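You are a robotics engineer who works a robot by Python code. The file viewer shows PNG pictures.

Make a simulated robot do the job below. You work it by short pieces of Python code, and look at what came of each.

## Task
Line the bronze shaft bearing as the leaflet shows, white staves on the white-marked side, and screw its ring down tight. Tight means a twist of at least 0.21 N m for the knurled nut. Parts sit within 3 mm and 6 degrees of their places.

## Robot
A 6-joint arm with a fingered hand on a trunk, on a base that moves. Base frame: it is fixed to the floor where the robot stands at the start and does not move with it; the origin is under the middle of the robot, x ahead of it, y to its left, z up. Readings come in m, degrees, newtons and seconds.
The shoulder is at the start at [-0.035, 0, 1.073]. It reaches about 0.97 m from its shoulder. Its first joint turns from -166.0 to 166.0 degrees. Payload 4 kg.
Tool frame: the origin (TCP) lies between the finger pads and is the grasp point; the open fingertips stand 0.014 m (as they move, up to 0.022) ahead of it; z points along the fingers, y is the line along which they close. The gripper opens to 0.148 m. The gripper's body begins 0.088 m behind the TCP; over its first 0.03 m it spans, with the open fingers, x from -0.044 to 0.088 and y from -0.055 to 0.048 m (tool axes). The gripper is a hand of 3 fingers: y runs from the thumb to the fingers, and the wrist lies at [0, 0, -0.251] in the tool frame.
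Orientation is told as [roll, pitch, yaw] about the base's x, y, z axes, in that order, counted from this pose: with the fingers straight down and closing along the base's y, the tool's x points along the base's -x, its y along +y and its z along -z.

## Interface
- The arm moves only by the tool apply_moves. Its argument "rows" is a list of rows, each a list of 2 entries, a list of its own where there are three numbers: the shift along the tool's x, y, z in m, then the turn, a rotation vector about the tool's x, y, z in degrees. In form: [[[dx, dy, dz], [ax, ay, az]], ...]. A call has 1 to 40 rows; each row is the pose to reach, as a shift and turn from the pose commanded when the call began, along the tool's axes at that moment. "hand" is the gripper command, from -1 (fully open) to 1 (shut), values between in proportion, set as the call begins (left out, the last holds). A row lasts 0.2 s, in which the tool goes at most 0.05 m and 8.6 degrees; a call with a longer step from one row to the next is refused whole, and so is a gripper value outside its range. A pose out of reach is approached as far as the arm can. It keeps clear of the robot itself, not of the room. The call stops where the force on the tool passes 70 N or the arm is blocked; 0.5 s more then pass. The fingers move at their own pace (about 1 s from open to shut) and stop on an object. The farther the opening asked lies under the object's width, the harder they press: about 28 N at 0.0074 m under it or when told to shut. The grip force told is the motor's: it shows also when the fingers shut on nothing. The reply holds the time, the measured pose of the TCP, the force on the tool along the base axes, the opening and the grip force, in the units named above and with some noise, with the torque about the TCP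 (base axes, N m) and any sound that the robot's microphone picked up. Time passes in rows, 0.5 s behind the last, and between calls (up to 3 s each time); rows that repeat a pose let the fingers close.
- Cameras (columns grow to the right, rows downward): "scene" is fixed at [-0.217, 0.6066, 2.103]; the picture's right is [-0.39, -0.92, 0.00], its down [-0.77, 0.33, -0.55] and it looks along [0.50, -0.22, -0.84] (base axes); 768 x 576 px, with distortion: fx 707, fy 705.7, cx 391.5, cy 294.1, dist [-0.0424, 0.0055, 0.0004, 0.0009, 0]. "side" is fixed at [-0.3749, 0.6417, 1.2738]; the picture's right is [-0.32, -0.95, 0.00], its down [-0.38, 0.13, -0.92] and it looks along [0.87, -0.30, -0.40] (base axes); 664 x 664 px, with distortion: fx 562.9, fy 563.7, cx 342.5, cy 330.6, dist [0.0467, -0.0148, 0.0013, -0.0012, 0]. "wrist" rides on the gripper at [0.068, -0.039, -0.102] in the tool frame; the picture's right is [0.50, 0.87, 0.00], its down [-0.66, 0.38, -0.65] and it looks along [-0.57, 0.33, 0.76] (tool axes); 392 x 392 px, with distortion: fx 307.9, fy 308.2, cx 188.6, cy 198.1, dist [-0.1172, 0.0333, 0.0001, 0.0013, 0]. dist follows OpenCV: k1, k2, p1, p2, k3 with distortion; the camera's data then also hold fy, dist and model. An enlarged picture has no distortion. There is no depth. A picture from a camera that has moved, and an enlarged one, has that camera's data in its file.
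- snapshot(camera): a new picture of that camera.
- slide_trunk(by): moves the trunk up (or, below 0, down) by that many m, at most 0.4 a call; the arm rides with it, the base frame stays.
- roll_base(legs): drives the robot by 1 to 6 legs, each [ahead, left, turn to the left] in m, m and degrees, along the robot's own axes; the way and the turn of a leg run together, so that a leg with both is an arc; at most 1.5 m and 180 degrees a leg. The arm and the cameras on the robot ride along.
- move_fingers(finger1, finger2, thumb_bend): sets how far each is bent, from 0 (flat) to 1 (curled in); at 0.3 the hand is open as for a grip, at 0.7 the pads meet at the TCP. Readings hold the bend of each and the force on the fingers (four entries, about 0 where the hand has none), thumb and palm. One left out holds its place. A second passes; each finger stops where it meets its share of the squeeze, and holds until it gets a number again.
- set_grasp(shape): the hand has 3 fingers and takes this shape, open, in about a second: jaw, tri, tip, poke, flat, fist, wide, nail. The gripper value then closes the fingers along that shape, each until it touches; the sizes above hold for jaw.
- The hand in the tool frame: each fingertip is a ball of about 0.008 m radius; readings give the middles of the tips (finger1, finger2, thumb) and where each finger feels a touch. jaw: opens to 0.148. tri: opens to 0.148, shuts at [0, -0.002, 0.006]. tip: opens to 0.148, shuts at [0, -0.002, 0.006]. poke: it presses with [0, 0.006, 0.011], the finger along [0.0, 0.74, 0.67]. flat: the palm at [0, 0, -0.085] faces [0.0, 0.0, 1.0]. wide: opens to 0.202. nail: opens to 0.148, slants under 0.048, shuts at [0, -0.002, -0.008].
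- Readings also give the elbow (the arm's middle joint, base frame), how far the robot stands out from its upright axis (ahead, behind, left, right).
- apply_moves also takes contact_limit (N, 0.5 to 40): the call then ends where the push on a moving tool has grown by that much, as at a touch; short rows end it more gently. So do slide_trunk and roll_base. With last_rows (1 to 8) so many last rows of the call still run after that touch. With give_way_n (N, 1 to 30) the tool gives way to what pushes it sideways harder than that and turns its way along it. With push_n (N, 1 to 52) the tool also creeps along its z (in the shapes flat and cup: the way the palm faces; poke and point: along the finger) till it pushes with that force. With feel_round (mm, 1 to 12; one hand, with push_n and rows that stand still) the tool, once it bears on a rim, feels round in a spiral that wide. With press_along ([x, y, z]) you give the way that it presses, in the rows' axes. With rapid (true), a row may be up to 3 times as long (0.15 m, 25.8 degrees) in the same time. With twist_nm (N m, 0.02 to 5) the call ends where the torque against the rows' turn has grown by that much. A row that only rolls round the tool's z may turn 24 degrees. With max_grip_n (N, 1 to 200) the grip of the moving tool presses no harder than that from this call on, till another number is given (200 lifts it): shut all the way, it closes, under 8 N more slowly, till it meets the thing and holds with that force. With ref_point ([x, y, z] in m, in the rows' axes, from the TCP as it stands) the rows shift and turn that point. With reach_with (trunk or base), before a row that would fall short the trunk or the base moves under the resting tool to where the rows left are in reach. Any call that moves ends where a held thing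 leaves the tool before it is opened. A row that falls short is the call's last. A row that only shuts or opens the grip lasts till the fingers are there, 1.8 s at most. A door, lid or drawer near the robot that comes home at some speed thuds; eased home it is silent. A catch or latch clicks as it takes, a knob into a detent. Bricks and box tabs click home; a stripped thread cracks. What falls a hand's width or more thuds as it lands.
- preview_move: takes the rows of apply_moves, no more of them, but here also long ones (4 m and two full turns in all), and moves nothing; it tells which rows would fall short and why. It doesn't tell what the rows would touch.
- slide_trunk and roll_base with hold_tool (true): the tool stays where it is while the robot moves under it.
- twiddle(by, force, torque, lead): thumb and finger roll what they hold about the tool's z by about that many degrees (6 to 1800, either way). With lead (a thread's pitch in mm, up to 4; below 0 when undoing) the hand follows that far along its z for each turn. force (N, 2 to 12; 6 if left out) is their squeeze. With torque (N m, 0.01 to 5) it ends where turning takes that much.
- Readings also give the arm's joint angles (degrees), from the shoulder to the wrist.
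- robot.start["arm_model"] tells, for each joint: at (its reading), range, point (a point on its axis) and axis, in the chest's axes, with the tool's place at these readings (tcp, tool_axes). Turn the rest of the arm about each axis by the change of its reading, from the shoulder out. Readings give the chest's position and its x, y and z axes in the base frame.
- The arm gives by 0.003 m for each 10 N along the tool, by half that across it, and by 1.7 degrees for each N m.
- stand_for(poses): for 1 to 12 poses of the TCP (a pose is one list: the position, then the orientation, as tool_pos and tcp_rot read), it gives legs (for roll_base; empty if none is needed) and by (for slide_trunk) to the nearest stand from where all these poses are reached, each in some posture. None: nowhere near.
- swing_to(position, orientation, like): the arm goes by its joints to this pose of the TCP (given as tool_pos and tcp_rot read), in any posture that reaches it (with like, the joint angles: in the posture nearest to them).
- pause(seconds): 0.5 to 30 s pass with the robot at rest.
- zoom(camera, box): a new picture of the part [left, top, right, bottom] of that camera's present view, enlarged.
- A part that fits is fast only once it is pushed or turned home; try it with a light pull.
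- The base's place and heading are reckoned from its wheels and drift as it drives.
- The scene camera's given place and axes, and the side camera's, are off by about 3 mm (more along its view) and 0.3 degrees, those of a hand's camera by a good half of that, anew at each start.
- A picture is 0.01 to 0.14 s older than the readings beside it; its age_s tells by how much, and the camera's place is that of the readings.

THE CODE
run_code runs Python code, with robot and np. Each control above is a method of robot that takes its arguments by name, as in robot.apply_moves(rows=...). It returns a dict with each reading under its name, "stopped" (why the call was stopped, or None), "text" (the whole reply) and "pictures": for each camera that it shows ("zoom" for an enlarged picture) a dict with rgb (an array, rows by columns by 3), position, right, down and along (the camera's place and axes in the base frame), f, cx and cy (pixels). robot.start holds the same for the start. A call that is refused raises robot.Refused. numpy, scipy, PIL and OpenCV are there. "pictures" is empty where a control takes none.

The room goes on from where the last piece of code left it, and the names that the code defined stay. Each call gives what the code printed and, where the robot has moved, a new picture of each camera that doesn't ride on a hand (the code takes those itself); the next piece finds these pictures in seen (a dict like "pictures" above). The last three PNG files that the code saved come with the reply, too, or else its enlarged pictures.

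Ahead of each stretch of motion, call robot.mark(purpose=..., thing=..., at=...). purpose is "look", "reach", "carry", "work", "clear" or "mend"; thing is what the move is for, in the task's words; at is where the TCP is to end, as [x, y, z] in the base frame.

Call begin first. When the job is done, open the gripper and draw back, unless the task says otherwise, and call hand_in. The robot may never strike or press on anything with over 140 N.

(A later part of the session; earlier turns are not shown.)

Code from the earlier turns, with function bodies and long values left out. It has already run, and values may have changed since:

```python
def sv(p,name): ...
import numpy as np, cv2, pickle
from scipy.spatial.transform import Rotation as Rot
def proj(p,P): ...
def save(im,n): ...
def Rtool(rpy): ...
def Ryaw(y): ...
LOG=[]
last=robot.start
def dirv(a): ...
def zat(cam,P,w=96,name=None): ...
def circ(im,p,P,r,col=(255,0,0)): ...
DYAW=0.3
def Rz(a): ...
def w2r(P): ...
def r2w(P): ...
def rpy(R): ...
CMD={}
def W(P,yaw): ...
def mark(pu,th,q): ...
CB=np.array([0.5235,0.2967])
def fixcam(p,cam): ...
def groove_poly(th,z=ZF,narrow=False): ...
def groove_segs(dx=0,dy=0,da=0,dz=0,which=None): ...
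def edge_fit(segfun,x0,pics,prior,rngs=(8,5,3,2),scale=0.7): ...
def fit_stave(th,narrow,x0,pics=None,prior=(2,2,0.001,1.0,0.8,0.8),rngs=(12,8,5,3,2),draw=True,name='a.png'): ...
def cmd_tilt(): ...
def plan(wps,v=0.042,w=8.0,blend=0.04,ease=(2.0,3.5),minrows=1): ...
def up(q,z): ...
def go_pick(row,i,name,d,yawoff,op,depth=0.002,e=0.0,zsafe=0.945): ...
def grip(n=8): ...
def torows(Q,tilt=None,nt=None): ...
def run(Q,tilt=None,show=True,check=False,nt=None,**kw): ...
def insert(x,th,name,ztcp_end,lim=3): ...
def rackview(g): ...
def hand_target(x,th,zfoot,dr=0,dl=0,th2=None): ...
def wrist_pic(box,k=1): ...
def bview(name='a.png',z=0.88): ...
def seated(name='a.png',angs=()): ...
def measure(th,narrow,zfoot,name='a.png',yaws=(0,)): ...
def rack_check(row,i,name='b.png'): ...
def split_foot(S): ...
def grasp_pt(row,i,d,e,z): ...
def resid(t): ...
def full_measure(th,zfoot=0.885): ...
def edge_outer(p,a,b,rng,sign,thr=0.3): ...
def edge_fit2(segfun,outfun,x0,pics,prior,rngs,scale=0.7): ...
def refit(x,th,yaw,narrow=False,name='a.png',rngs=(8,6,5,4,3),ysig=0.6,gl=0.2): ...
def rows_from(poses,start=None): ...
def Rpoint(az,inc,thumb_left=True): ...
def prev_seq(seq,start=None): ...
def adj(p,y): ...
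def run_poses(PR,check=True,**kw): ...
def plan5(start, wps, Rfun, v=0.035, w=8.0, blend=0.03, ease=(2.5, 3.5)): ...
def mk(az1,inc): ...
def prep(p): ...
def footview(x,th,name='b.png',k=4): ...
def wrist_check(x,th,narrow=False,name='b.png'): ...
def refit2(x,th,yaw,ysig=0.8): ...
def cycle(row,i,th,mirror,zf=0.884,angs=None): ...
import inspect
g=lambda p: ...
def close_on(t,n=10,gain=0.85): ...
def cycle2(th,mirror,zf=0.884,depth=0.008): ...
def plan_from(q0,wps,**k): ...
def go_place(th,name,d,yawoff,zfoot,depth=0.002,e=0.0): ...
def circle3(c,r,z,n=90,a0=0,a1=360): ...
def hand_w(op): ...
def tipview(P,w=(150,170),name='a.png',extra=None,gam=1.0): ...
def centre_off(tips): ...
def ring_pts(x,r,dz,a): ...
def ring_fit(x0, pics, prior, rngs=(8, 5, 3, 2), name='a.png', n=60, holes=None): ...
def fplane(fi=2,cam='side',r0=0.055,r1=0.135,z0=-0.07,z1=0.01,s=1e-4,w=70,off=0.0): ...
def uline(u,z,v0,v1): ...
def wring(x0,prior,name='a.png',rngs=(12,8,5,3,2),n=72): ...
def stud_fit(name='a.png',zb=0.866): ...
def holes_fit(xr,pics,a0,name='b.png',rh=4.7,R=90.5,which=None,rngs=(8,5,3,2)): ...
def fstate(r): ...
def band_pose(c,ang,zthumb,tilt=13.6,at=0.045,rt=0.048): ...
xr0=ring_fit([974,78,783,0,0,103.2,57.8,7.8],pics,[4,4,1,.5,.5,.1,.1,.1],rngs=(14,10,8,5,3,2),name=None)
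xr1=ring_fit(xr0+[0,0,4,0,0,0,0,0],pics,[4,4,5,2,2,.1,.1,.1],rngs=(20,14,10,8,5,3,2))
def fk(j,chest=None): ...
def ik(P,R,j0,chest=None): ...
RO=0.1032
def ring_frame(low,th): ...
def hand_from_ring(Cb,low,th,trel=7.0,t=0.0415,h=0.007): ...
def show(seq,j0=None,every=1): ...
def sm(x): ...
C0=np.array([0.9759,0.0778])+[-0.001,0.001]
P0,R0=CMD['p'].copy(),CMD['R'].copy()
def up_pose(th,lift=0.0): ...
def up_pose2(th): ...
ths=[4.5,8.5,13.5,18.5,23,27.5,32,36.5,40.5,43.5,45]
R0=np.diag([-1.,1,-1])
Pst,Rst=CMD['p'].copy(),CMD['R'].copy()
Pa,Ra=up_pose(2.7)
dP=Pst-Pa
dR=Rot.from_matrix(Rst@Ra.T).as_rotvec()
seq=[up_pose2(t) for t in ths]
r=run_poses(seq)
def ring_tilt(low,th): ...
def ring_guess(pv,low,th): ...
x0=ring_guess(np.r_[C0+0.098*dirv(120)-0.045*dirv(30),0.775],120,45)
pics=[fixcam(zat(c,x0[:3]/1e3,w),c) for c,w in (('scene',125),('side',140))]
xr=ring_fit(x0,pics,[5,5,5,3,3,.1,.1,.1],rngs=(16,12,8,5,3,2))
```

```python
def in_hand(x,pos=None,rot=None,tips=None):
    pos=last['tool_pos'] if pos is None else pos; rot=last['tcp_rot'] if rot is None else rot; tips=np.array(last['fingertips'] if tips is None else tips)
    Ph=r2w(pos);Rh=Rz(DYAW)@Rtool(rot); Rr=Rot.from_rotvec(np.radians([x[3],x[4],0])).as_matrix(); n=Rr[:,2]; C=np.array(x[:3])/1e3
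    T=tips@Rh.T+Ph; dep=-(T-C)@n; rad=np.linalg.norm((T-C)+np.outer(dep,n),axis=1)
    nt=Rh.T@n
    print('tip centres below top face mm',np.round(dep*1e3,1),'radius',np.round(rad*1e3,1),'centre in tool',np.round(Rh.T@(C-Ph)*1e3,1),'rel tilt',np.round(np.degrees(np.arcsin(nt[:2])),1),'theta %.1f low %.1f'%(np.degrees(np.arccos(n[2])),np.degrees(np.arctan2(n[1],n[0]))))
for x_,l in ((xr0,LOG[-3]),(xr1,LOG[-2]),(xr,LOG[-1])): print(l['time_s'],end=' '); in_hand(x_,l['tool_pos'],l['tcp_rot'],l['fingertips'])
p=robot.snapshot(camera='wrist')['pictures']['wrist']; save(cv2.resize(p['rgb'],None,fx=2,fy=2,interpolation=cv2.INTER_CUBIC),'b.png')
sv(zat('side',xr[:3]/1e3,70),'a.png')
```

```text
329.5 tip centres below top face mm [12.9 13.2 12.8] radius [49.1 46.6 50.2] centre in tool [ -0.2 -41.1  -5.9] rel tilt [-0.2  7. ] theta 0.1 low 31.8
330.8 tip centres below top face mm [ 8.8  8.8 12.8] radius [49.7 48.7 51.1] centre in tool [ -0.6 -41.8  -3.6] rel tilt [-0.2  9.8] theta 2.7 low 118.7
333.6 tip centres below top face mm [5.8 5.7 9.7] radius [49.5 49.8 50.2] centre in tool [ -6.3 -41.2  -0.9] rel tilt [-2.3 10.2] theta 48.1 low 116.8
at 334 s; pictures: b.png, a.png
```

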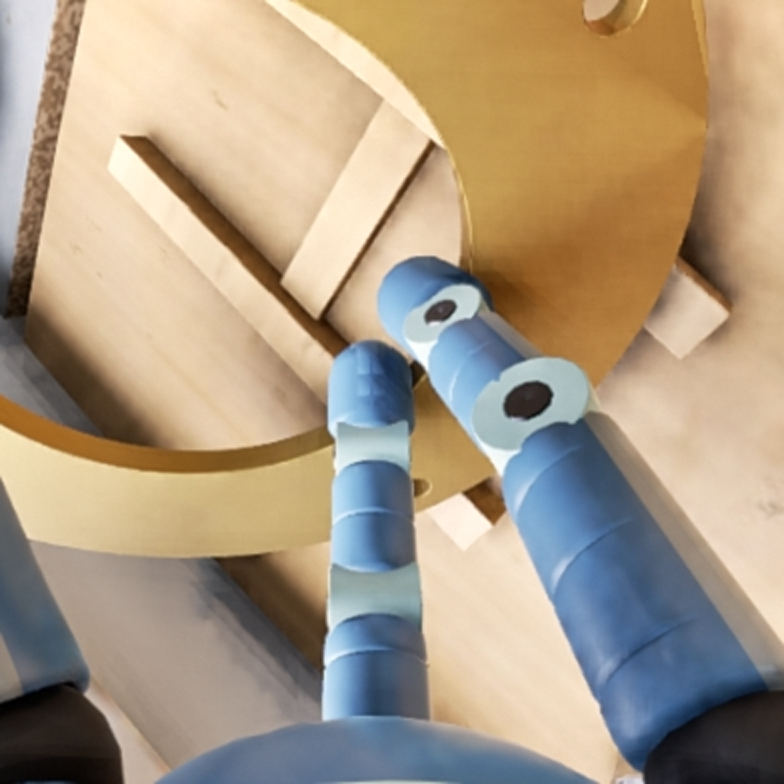

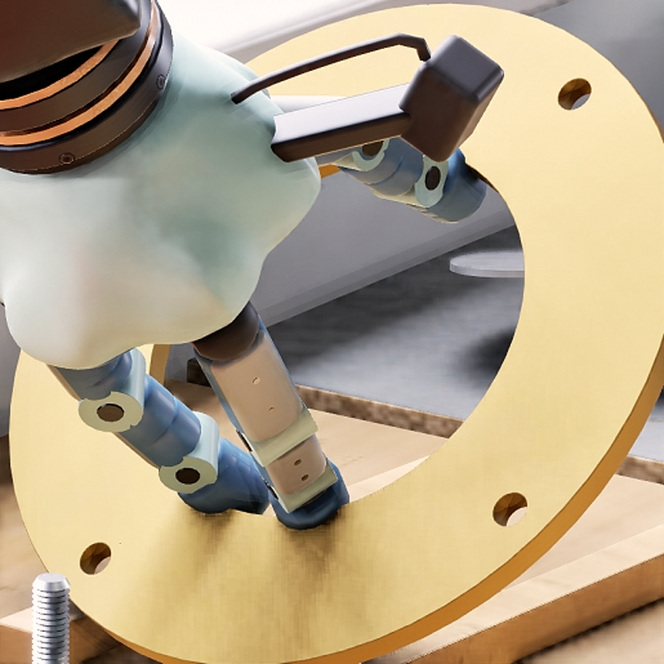

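```python
cp=np.array(last['chest position']);ca=np.array(last['chest axes']).T; print(cp,last['trunk travel left (down, up)'])
for dz in (0,0.05,0.09):
    out=[]
    for low,th,zl in ((124.4,90,0.88),(124.4,84,0.88),(124.4,84,0.92),(134,90,0.92),(150,90,0.92)):
        pv=np.r_[CB+0.074*dirv(124.4),zl]; P,R=hand_from_ring(pv+RO*ring_frame(low,th)[0],low,th,t=0.031)
        j,err=ik(P,R,[-50,57,0,77,-44,115,-20],(cp+[0,0,dz],ca)); out.append(round(j[5],1))
    print(dz,out)
for th in (82,84,86,88,90):
    pv=np.r_[CB+0.074*dirv(124.4),0.88]
    sq=[up_pose(t) for t in (55,65,75,85)]+[hand_from_ring(np.r_[(np.array([0.88,0.14])*(1-f)+pv[:2]*f),0.93+RO],135,80,t=0.031) for f in (0.3,0.6,1)]+[hand_from_ring(pv+RO*ring_frame(124.4,th)[0],124.4,th,t=0.031)]
    print(th,prev_seq(sq))
```

```text
[ 0.3066 -0.054   1.0766] [-0.225, 0.092]
0 [np.float64(118.9), np.float64(113.4), np.float64(116.2), np.float64(116.3), np.float64(108.1)]
0.05 [np.float64(116.3), np.float64(110.4), np.float64(112.8), np.float64(113.3), np.float64(105.3)]
0.09 [np.float64(114.7), np.float64(108.4), np.float64(110.4), np.float64(111.3), np.float64(103.4)]
82 every row is in reach
84 every row is in reach
86 every row is in reach
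88 would fall short: row 8 (row 8: joint 5 at its end (1 is at the shoulder); short by 0.008 m and 3.0 degrees; the last pose is in reach with the trunk moved by 0.05 m; with reach_with the robot looks for a place from which the rows are in reach)
90 would fall short: row 8 (row 8: joint 5 at its end (1 is at the shoulder); short by 0.017 m and 5.0 degrees; the last pose is in reach with the trunk moved by 0.05 m; with reach_with the robot looks for a place from which the rows are in reach)
at 334 s; pictures: scene, side
```

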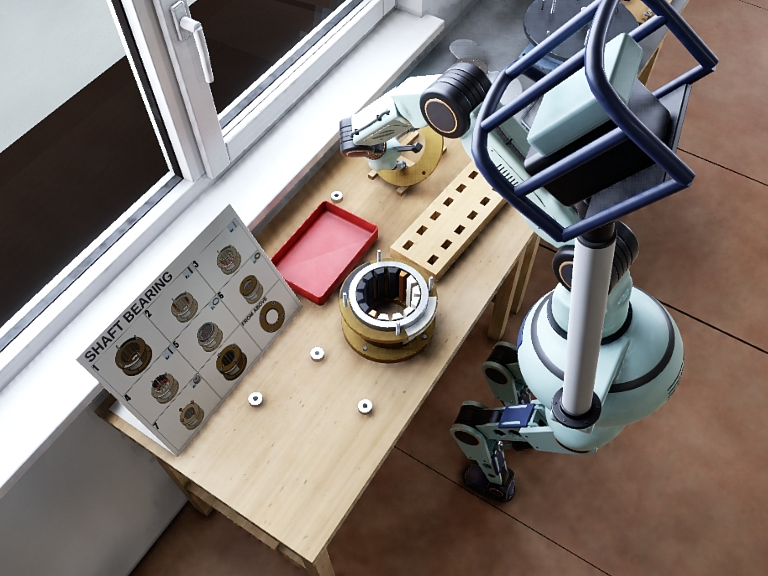

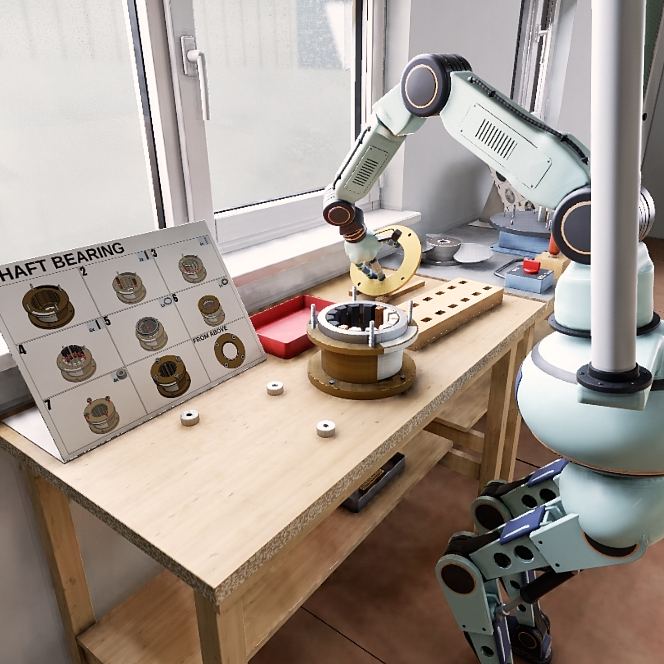

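```python
def ring_axes(x):
    n=Rot.from_rotvec(np.radians([x[3],x[4],0])).as_matrix()[:,2]; e=np.array([0,0,1.])-n*n[2]; e/=np.linalg.norm(e); return e,n
e_,n_=ring_axes(xr); pvf=xr[:3]/1e3-0.0078*n_-RO*e_; print('pivot',pvf)
def about(P,R,pv,ax,deg):
    Rr=Rot.from_rotvec(np.radians(deg)*ax).as_matrix(); return pv+Rr@(P-pv),Rr@R
ax=np.r_[dirv(210-DYAW),0]; Pst,Rst=CMD['p'].copy(),CMD['R'].copy(); pvr=w2r(pvf)
seq=[]
for dth,lift in ((2,0),(7,0),(13,0),(19,0.001),(25,0.003),(31,0.007),(36.5,0.014),(41.5,0.023),(45.5,0.033),(48,0.040),(49,0.043)):
    P,R=about(Pst,Rst,pvr,ax,dth); seq.append((P+[0,0,lift],R))
show(seq,every=2)
for P,R in seq[4:]: print('palm low %.3f'%min((P+R@np.array([0,0.052,z]))[2] for z in (-0.085,-0.12)),end='; ')
r=run_poses(seq); fstate(r)
Ph=r2w(r['tool_pos']);Rh=Rz(DYAW)@Rtool(r['tcp_rot']); Cg=Ph+Rh@np.array([-0.002,-0.037,-0.001])
x0=np.r_[Cg*1e3,ring_tilt(120,-r['tcp_rot'][0]+10),103.2,57.8,7.8]
pics=[fixcam(zat(c,x0[:3]/1e3,w),c) for c,w in (('scene',125),('side',140))]
xr2=ring_fit(x0,pics,[5,5,5,3,3,.1,.1,.1],rngs=(16,12,8,5,3,2)); in_hand(xr2)
```

```text
pivot [0.9009 0.1385 0.7701]
0 [0.909 0.098 0.827] j [  9.  44.  88. -52.  52. -52.] err 0.0 wrist [0.829 0.239 1.018] u 0.818 elb [0.61 0.13 1.26]
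2 [0.903 0.108 0.831] j [  5.  47.  87. -61.  61. -43.] err 0.0 wrist [0.806 0.278 0.988] u 0.822 elb [0.61 0.15 1.24]
4 [0.897 0.12  0.837] j [  1.  52.  84. -68.  72. -36.] err 0.0 wrist [0.786 0.314 0.95 ] u 0.826 elb [0.61 0.18 1.21]
6 [0.89  0.131 0.847] j [ -2.  57.  80. -73.  83. -33.] err 0.0 wrist [0.77  0.341 0.914] u 0.828 elb [0.6  0.2  1.18]
8 [0.885 0.14  0.864] j [ -4.  60.  77. -77.  92. -32.] err 0.0 wrist [0.762 0.356 0.892] u 0.830 elb [0.6  0.21 1.16]
10 [0.884 0.143 0.873] j [ -4.  61.  76. -78.  95. -32.] err 0.0 wrist [0.759 0.36  0.885] u 0.830 elb [0.6  0.21 1.16]
palm low 0.829; palm low 0.822; palm low 0.820; palm low 0.819; palm low 0.822; palm low 0.824; palm low 0.825; t 335.5 stop: stopped in row 8: the held thing left the tool; the commanded pose is now the measured one pos [0.8928, 0.1282, 0.8388] rot [-70.8, -0.1, 29.6] F [0.3, -0.4, -15.7] T [0.32, 0.19, 0.03] open 0.0999 grip 8.3
   > touch: [-, [-0.0205, 0.0063, 0.0228], [-0.0003, -0.0997, -0.0159]]
   > joints allow a turn about the tool's z of: [200.0, -140.0]
   > stopped in row 8: the held thing left the tool; the commanded pose is now the measured one
a [18.7 18.1 99. ] z [15.9 14.5 -3.6] bend [0.6, 0.61, 0.31] forces [0.0, 0.8, 0.0, 0.0, 16.3, 0.1] [[0.0124, 0.014, 0.0159], [-0.0162, 0.008, 0.0145], [-0.0009, -0.099, -0.0036]]
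ring [893.84 128.64 877.83 -68.42 -49.86 103.24  57.81   7.81] (121, 0.76)
tip centres below top face mm [ 4.9  8.  14.3] radius [57.9 53.1 57.7] centre in tool [  1.  -39.5  -3.6] rel tilt [ 6.1 13.7] theta 84.7 low 126.1
at 336 s; pictures: scene, side, a.png
```

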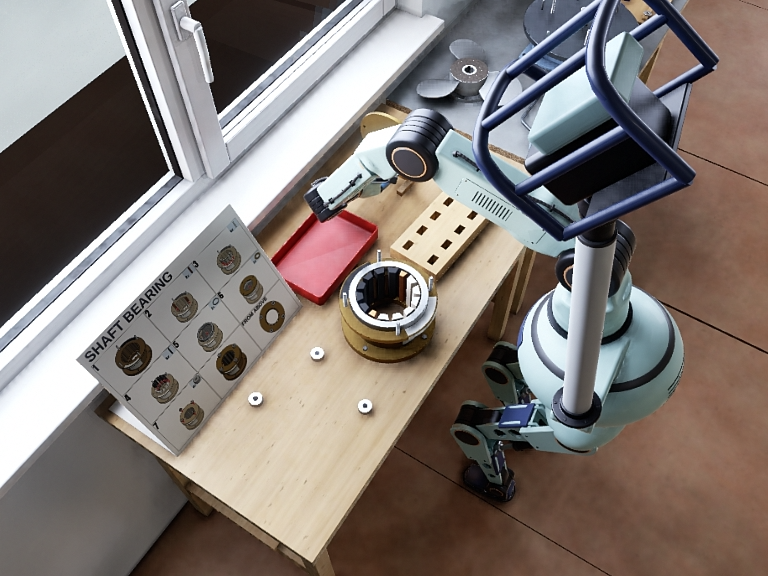

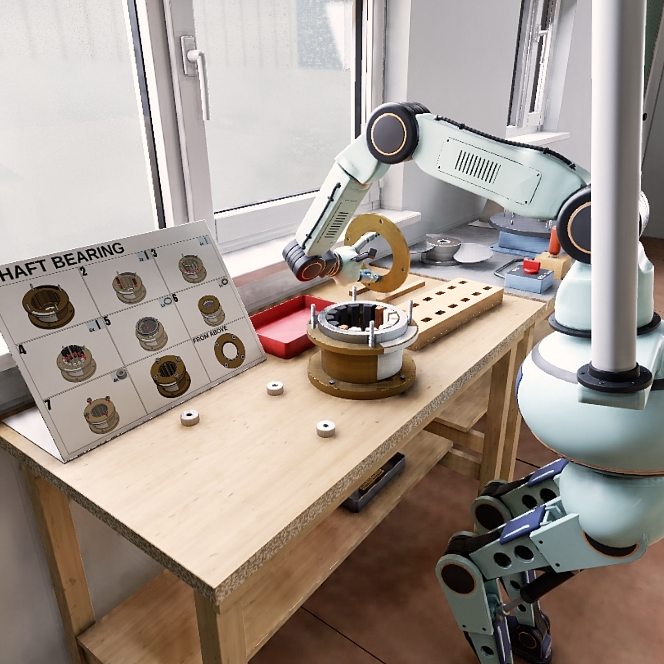

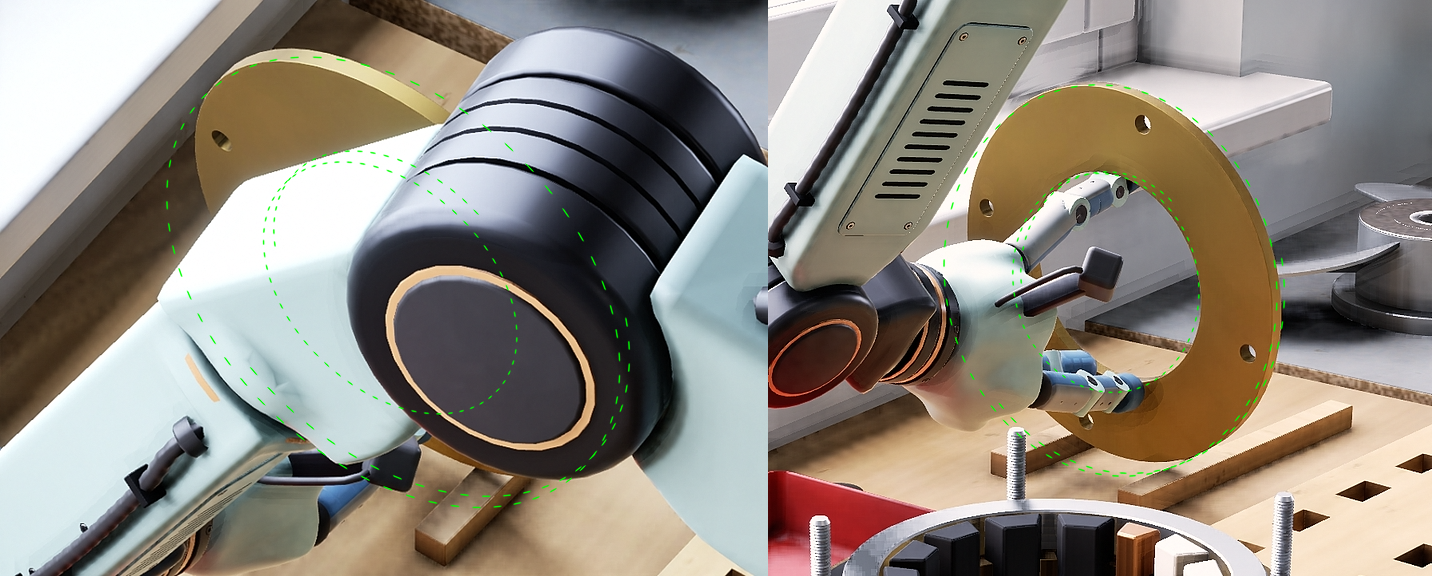

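```python
def ring_fit2(x0,pics,prior,rngs=(8,5,3,2),name='a.png',n=72):
    A=np.arange(n)*360/n; sel=[]
    Rr=Rot.from_rotvec(np.radians([x0[3],x0[4],0])).as_matrix()
    for p in pics:
        v=Rr.T@(np.array(p['position'])-np.array(x0[:3])/1e3); az=np.degrees(np.arctan2(v[1],v[0])); c=np.cos(np.radians(A+180/n-az))
        sel.append((A[c>0.25],A[c<-0.35],v[2]>0))
    def sf(x,k):
        S=[]; a,b=(0,-x[7]) if sel[k][2] else (-x[7],0)
        for r,dz,an in ((x[5],a,A),(x[6],a,A),(x[5],b,sel[k][0]),(x[6],b,sel[k][1])):
            S.append(np.stack([ring_pts(x,r/1e3,dz/1e3,an+0.15*360/n),ring_pts(x,r/1e3,dz/1e3,an+0.85*360/n)],1))
        return proj(pics[k],np.vstack(S))
    x,M,inf=edge_fit(sf,x0,pics,prior,rngs=rngs); ims=[]
    for k,p in enumerate(pics):
        im=p['rgb'].copy()
        for a,b in sf(x,k):
            m=(a+b)/2;a=m+(a-m)*.5;b=m+(b-m)*.5
            cv2.line(im,tuple(np.round(a*16).astype(int)),tuple(np.round(b*16).astype(int)),(0,255,0),1,cv2.LINE_AA,4)
        ims.append(im if im.shape[0]==576 else im[44:620])
    if name: save(np.hstack(ims),name)
    return x,inf
best=[]
for low in (100,108,116):
    for th in (88,95):
        x0=np.r_[895,124,880,ring_tilt(low,th),103.2,57.85,7.8]
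        x,inf=ring_fit2(x0,pics,[6,6,5,4,4,.05,.05,.05],rngs=(20,14,10,6,4,3,2),name=None); best.append((inf[1],x)); print(low,th,np.round(x[:5],1),inf)
xr2,inf=ring_fit2(min(best,key=lambda b:b[0])[1],pics,[6,6,5,4,4,.05,.05,.05],rngs=(4,3,2)); in_hand(xr2)
p=robot.snapshot(camera='wrist')['pictures']['wrist']; save(cv2.resize(p['rgb'],None,fx=2,fy=2,interpolation=cv2.INTER_CUBIC),'b.png')
Pt=Ph+Rh@np.array(last['fingertips'][2]); sv(zat('side',Pt,30),'c.png')
```

```text
100 88 [889.1 125.2 879.7 -86.7 -24.7] (116, 0.77)
100 95 [891.2 123.8 880.3 -93.1 -22.3] (108, 0.8)
108 88 [898.  121.5 878.9 -83.3 -47. ] (232, 0.26)
108 95 [898.  121.5 878.9 -83.3 -47. ] (233, 0.25)
116 88 [900.2 122.7 875.6 -76.1 -48.1] (158, 0.82)
116 95 [898.  121.5 878.9 -83.3 -47. ] (235, 0.27)
tip centres below top face mm [-13.  -12.   16.7] radius [58.2 53.8 53.8] centre in tool [  1.  -43.2   3.8] rel tilt [-0.4 24.8] theta 95.6 low 119.4
at 336 s; pictures: a.png, b.png, c.png
```

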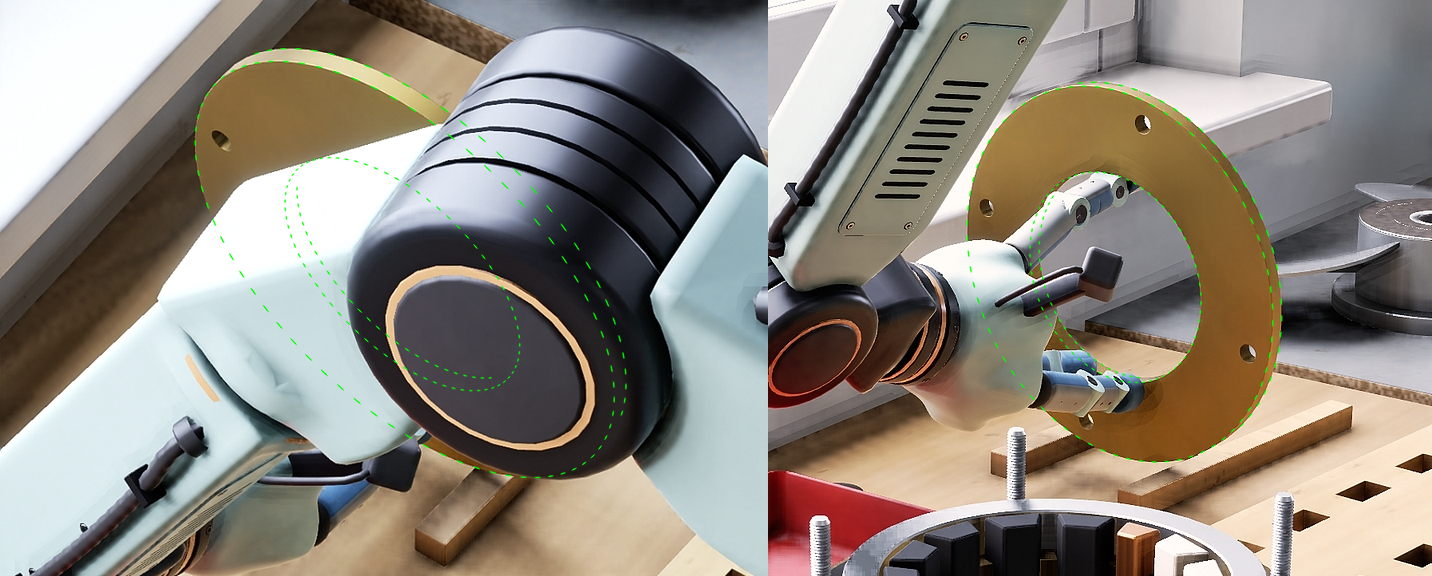

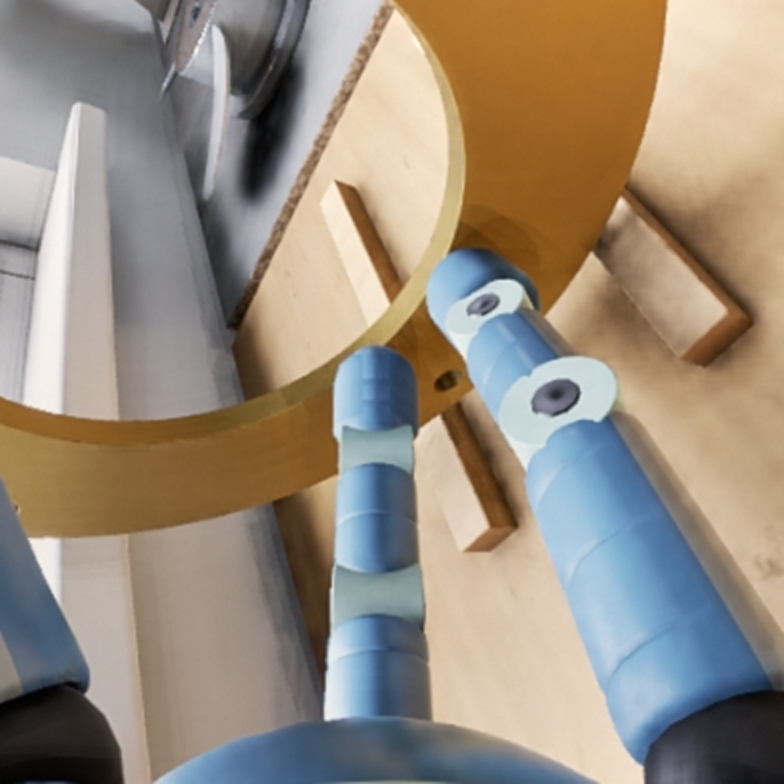

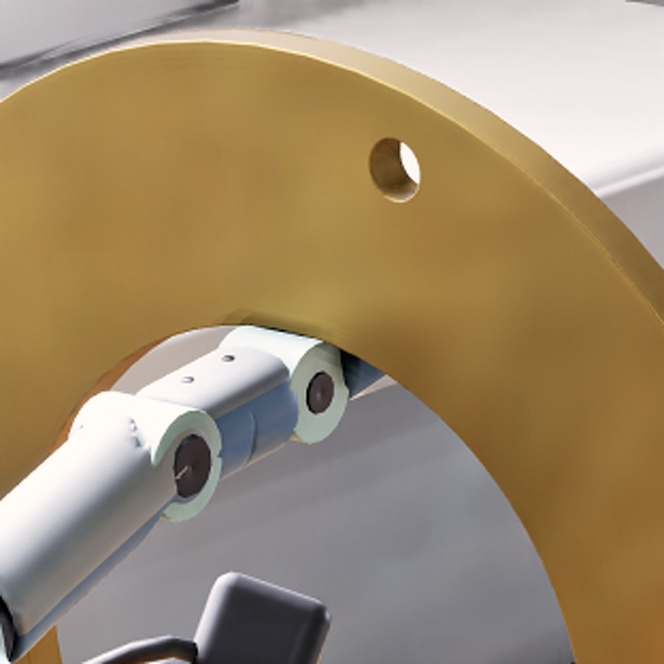

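```python
Pst,Rst=CMD['p'].copy(),CMD['R'].copy(); print(Pst,rpy(Rst))
pth=Pst+Rst@np.array([0,-0.1,-0.015])
seq=[]
for dth,lift in ((1,0.003),(3.5,0.010),(7,0.020),(10.5,0.030),(13,0.038),(14.5,0.043),(15,0.045)):
    P,R=about(Pst,Rst,pth,ax,dth); seq.append((P+[0,0,lift],R))
mark('mend','bronze ring',np.r_[seq[-1][0],30])
r=run_poses(seq); fstate(r)
def hang_fit(guess=None,w=(125,140),name='a.png',ths=(0,),lows=(0,)):
    Ph=r2w(last['tool_pos']);Rh=Rz(DYAW)@Rtool(last['tcp_rot'])
    c,trel=guess; Cg=Ph+Rh@np.array(c); low=last['tcp_rot'][2]+DYAW+90; th=-last['tcp_rot'][0]+trel
    pics=[fixcam(zat(cam,Cg,w_),cam) for cam,w_ in zip(('scene','side'),w)]; best=[]
    for a in ths:
        for b in lows:
            x,inf=ring_fit2(np.r_[Cg*1e3,ring_tilt(low+b,th+a),103.2,57.85,7.8],pics,[6,6,5,4,4,.05,.05,.05],rngs=(20,14,10,6,4,3,2),name=None); best.append((inf[1]-inf[0]*0.002,x))
    x,inf=ring_fit2(min(best,key=lambda b:b[0])[1],pics,[6,6,5,4,4,.05,.05,.05],rngs=(4,3,2),name=name); print('ring',np.round(x[:5],1),inf); in_hand(x); return x,pics
xr3,pics=hang_fit(([0.001,-0.043,0.003],23),ths=(-6,0,6),lows=(-8,0,8))
```

```text
[0.8913 0.128  0.8425] [-71.5688  -0.0779  29.5526]
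t 337.4 stop: None pos [0.9054, 0.105, 0.8856] rot [-86.2, 0.2, 29.6] F [-0.9, -0.9, -14.8] T [0.04, -0.01, 0.0] open 0.1081 grip 8.6
   > touch: [[0.0189, 0.012, 0.0244], [-0.0213, 0.0068, 0.0237], [0.0011, -0.099, -0.0281]]
   > joints allow a turn about the tool's z of: [200.0, -140.0]
a [ 18.7  18.2 105.8] z [15.9 15.  -7.4] bend [0.6, 0.6, 0.19] forces [1.3, 1.4, 0.0, 0.0, 14.8, 0.0] [[0.0124, 0.014, 0.0159], [-0.0161, 0.0085, 0.015], [0.0002, -0.1058, -0.0074]]
ring [ 901.6  116.7  932.1 -102.5  -49.8] (282, 0.17)
tip centres below top face mm [-8.  -8.  26.4] radius [64.2 59.7 54. ] centre in tool [ -0.1 -45.8  -5.6] rel tilt [-3.7 27.7] theta 113.9 low 115.9
at 337 s; pictures: scene, side, a.png
```

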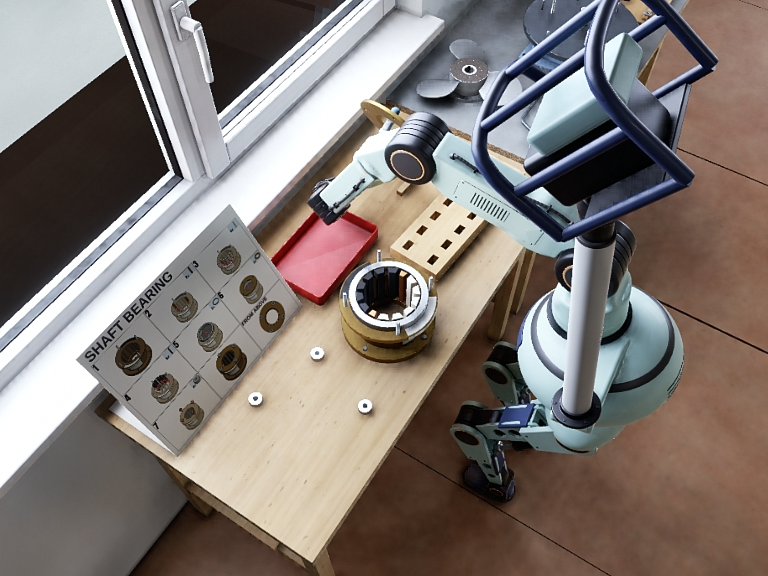

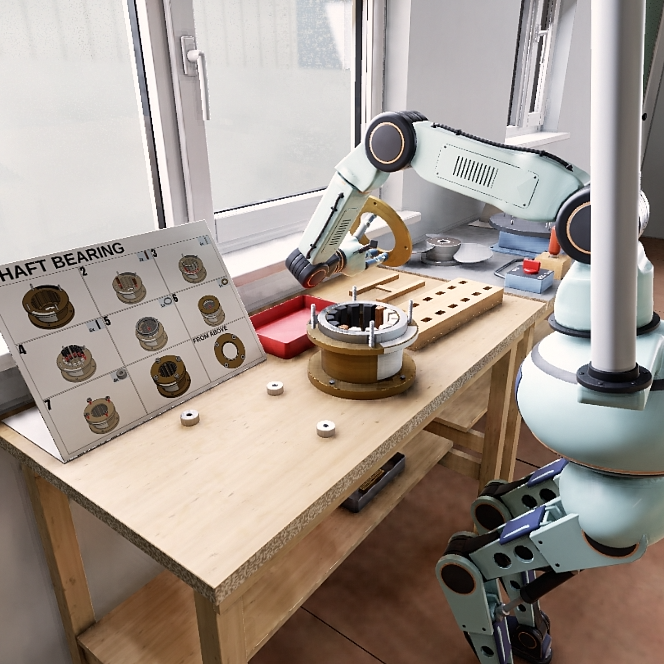

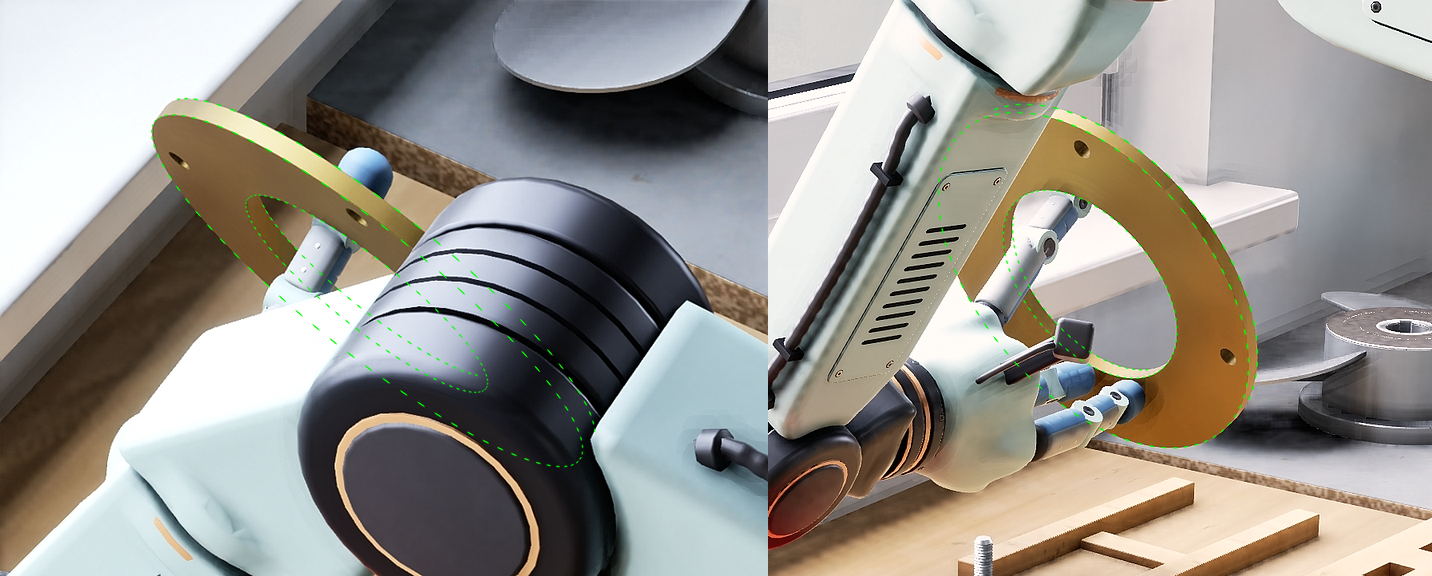

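```python
Ph=r2w(last['tool_pos']);Rh=Rz(DYAW)@Rtool(last['tcp_rot']); Pt=Ph+Rh@np.array([0,-0.095,-0.028]); ims=[]
for c,w in (('scene',40),('side',40)):
    p=fixcam(zat(c,Pt,w),c); im=p['rgb'].copy()
    circ(im,p,Ph+Rh@np.array(last['fingertips'][2]),0.008,(255,0,0)); circ(im,p,Ph+Rh@np.array([0.0011,-0.099,-0.0281]),0.001,(0,255,0))
    ims.append(im)
save(np.hstack([ims[0],ims[1][44:620]]),'a.png')
p=robot.snapshot(camera='wrist')['pictures']['wrist']; save(cv2.resize(p['rgb'],None,fx=2,fy=2,interpolation=cv2.INTER_CUBIC),'b.png')
```

```text
at 337 s; pictures: a.png, b.png
```

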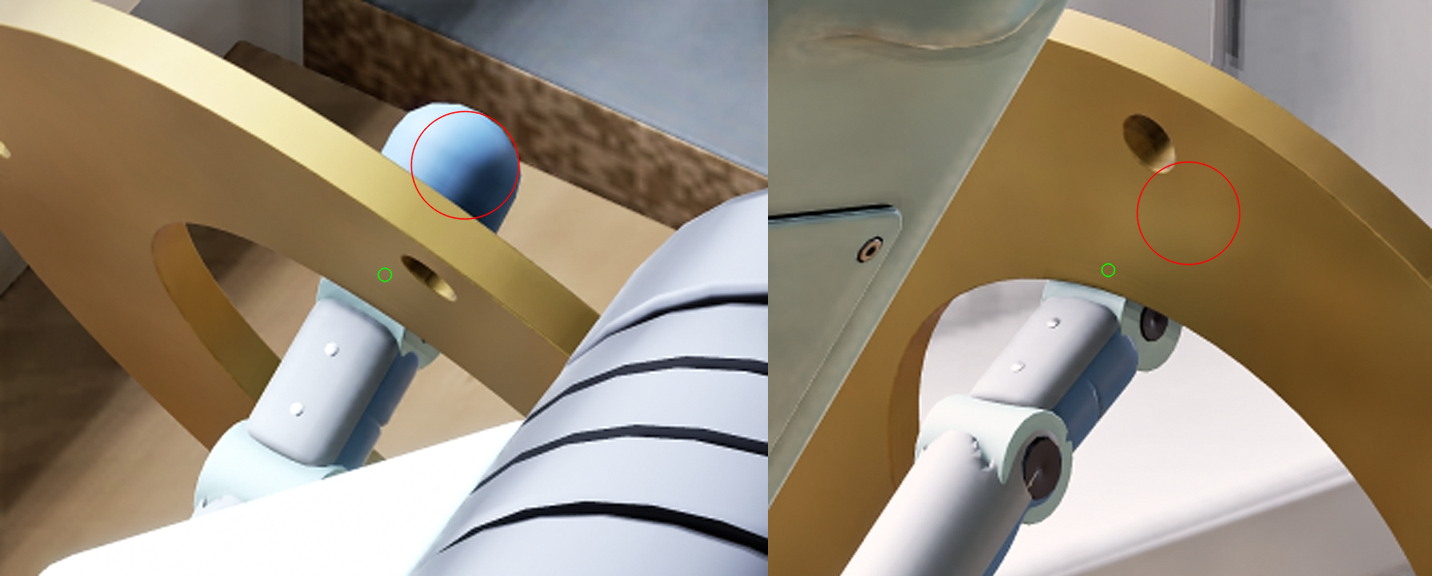

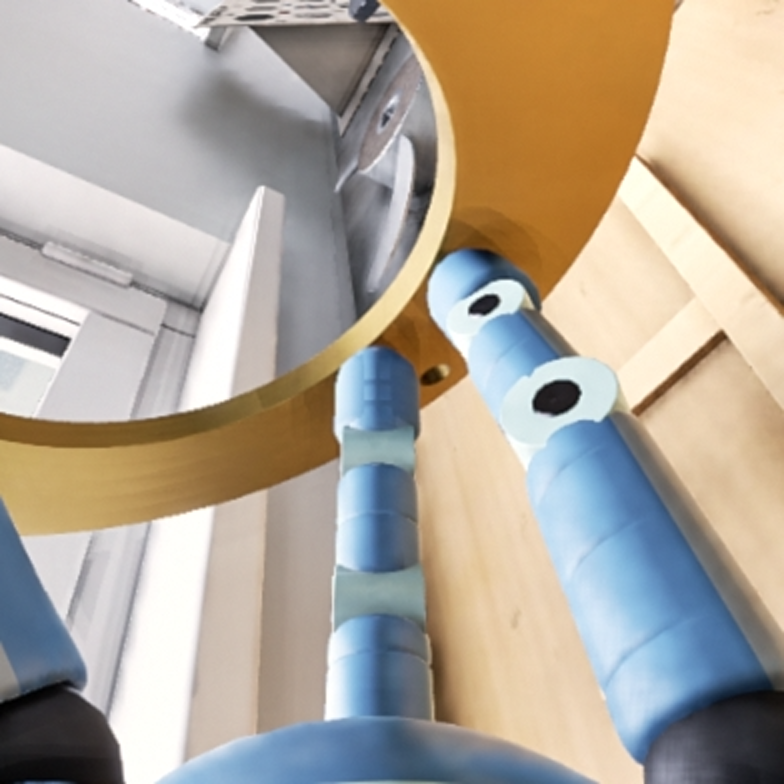

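```python
pa=zat('scene',np.array([0.88,0.13,0.92]),230);pb=zat('side',np.array([0.88,0.13,0.92]),220);save(np.hstack([pa['rgb'],pb['rgb'][44:620]]),'a.png')
pw=robot.snapshot(camera='wrist')['pictures']['wrist']; save(cv2.resize(pw['rgb'],None,fx=2,fy=2),'b.png')
ps=robot.snapshot(camera='scene')['pictures']['scene']; pd=robot.snapshot(camera='side')['pictures']['side']; save(np.hstack([ps['rgb'],pd['rgb'][44:620]]),'c.png')
```

```text
at 337 s; pictures: a.png, b.png, c.png
```

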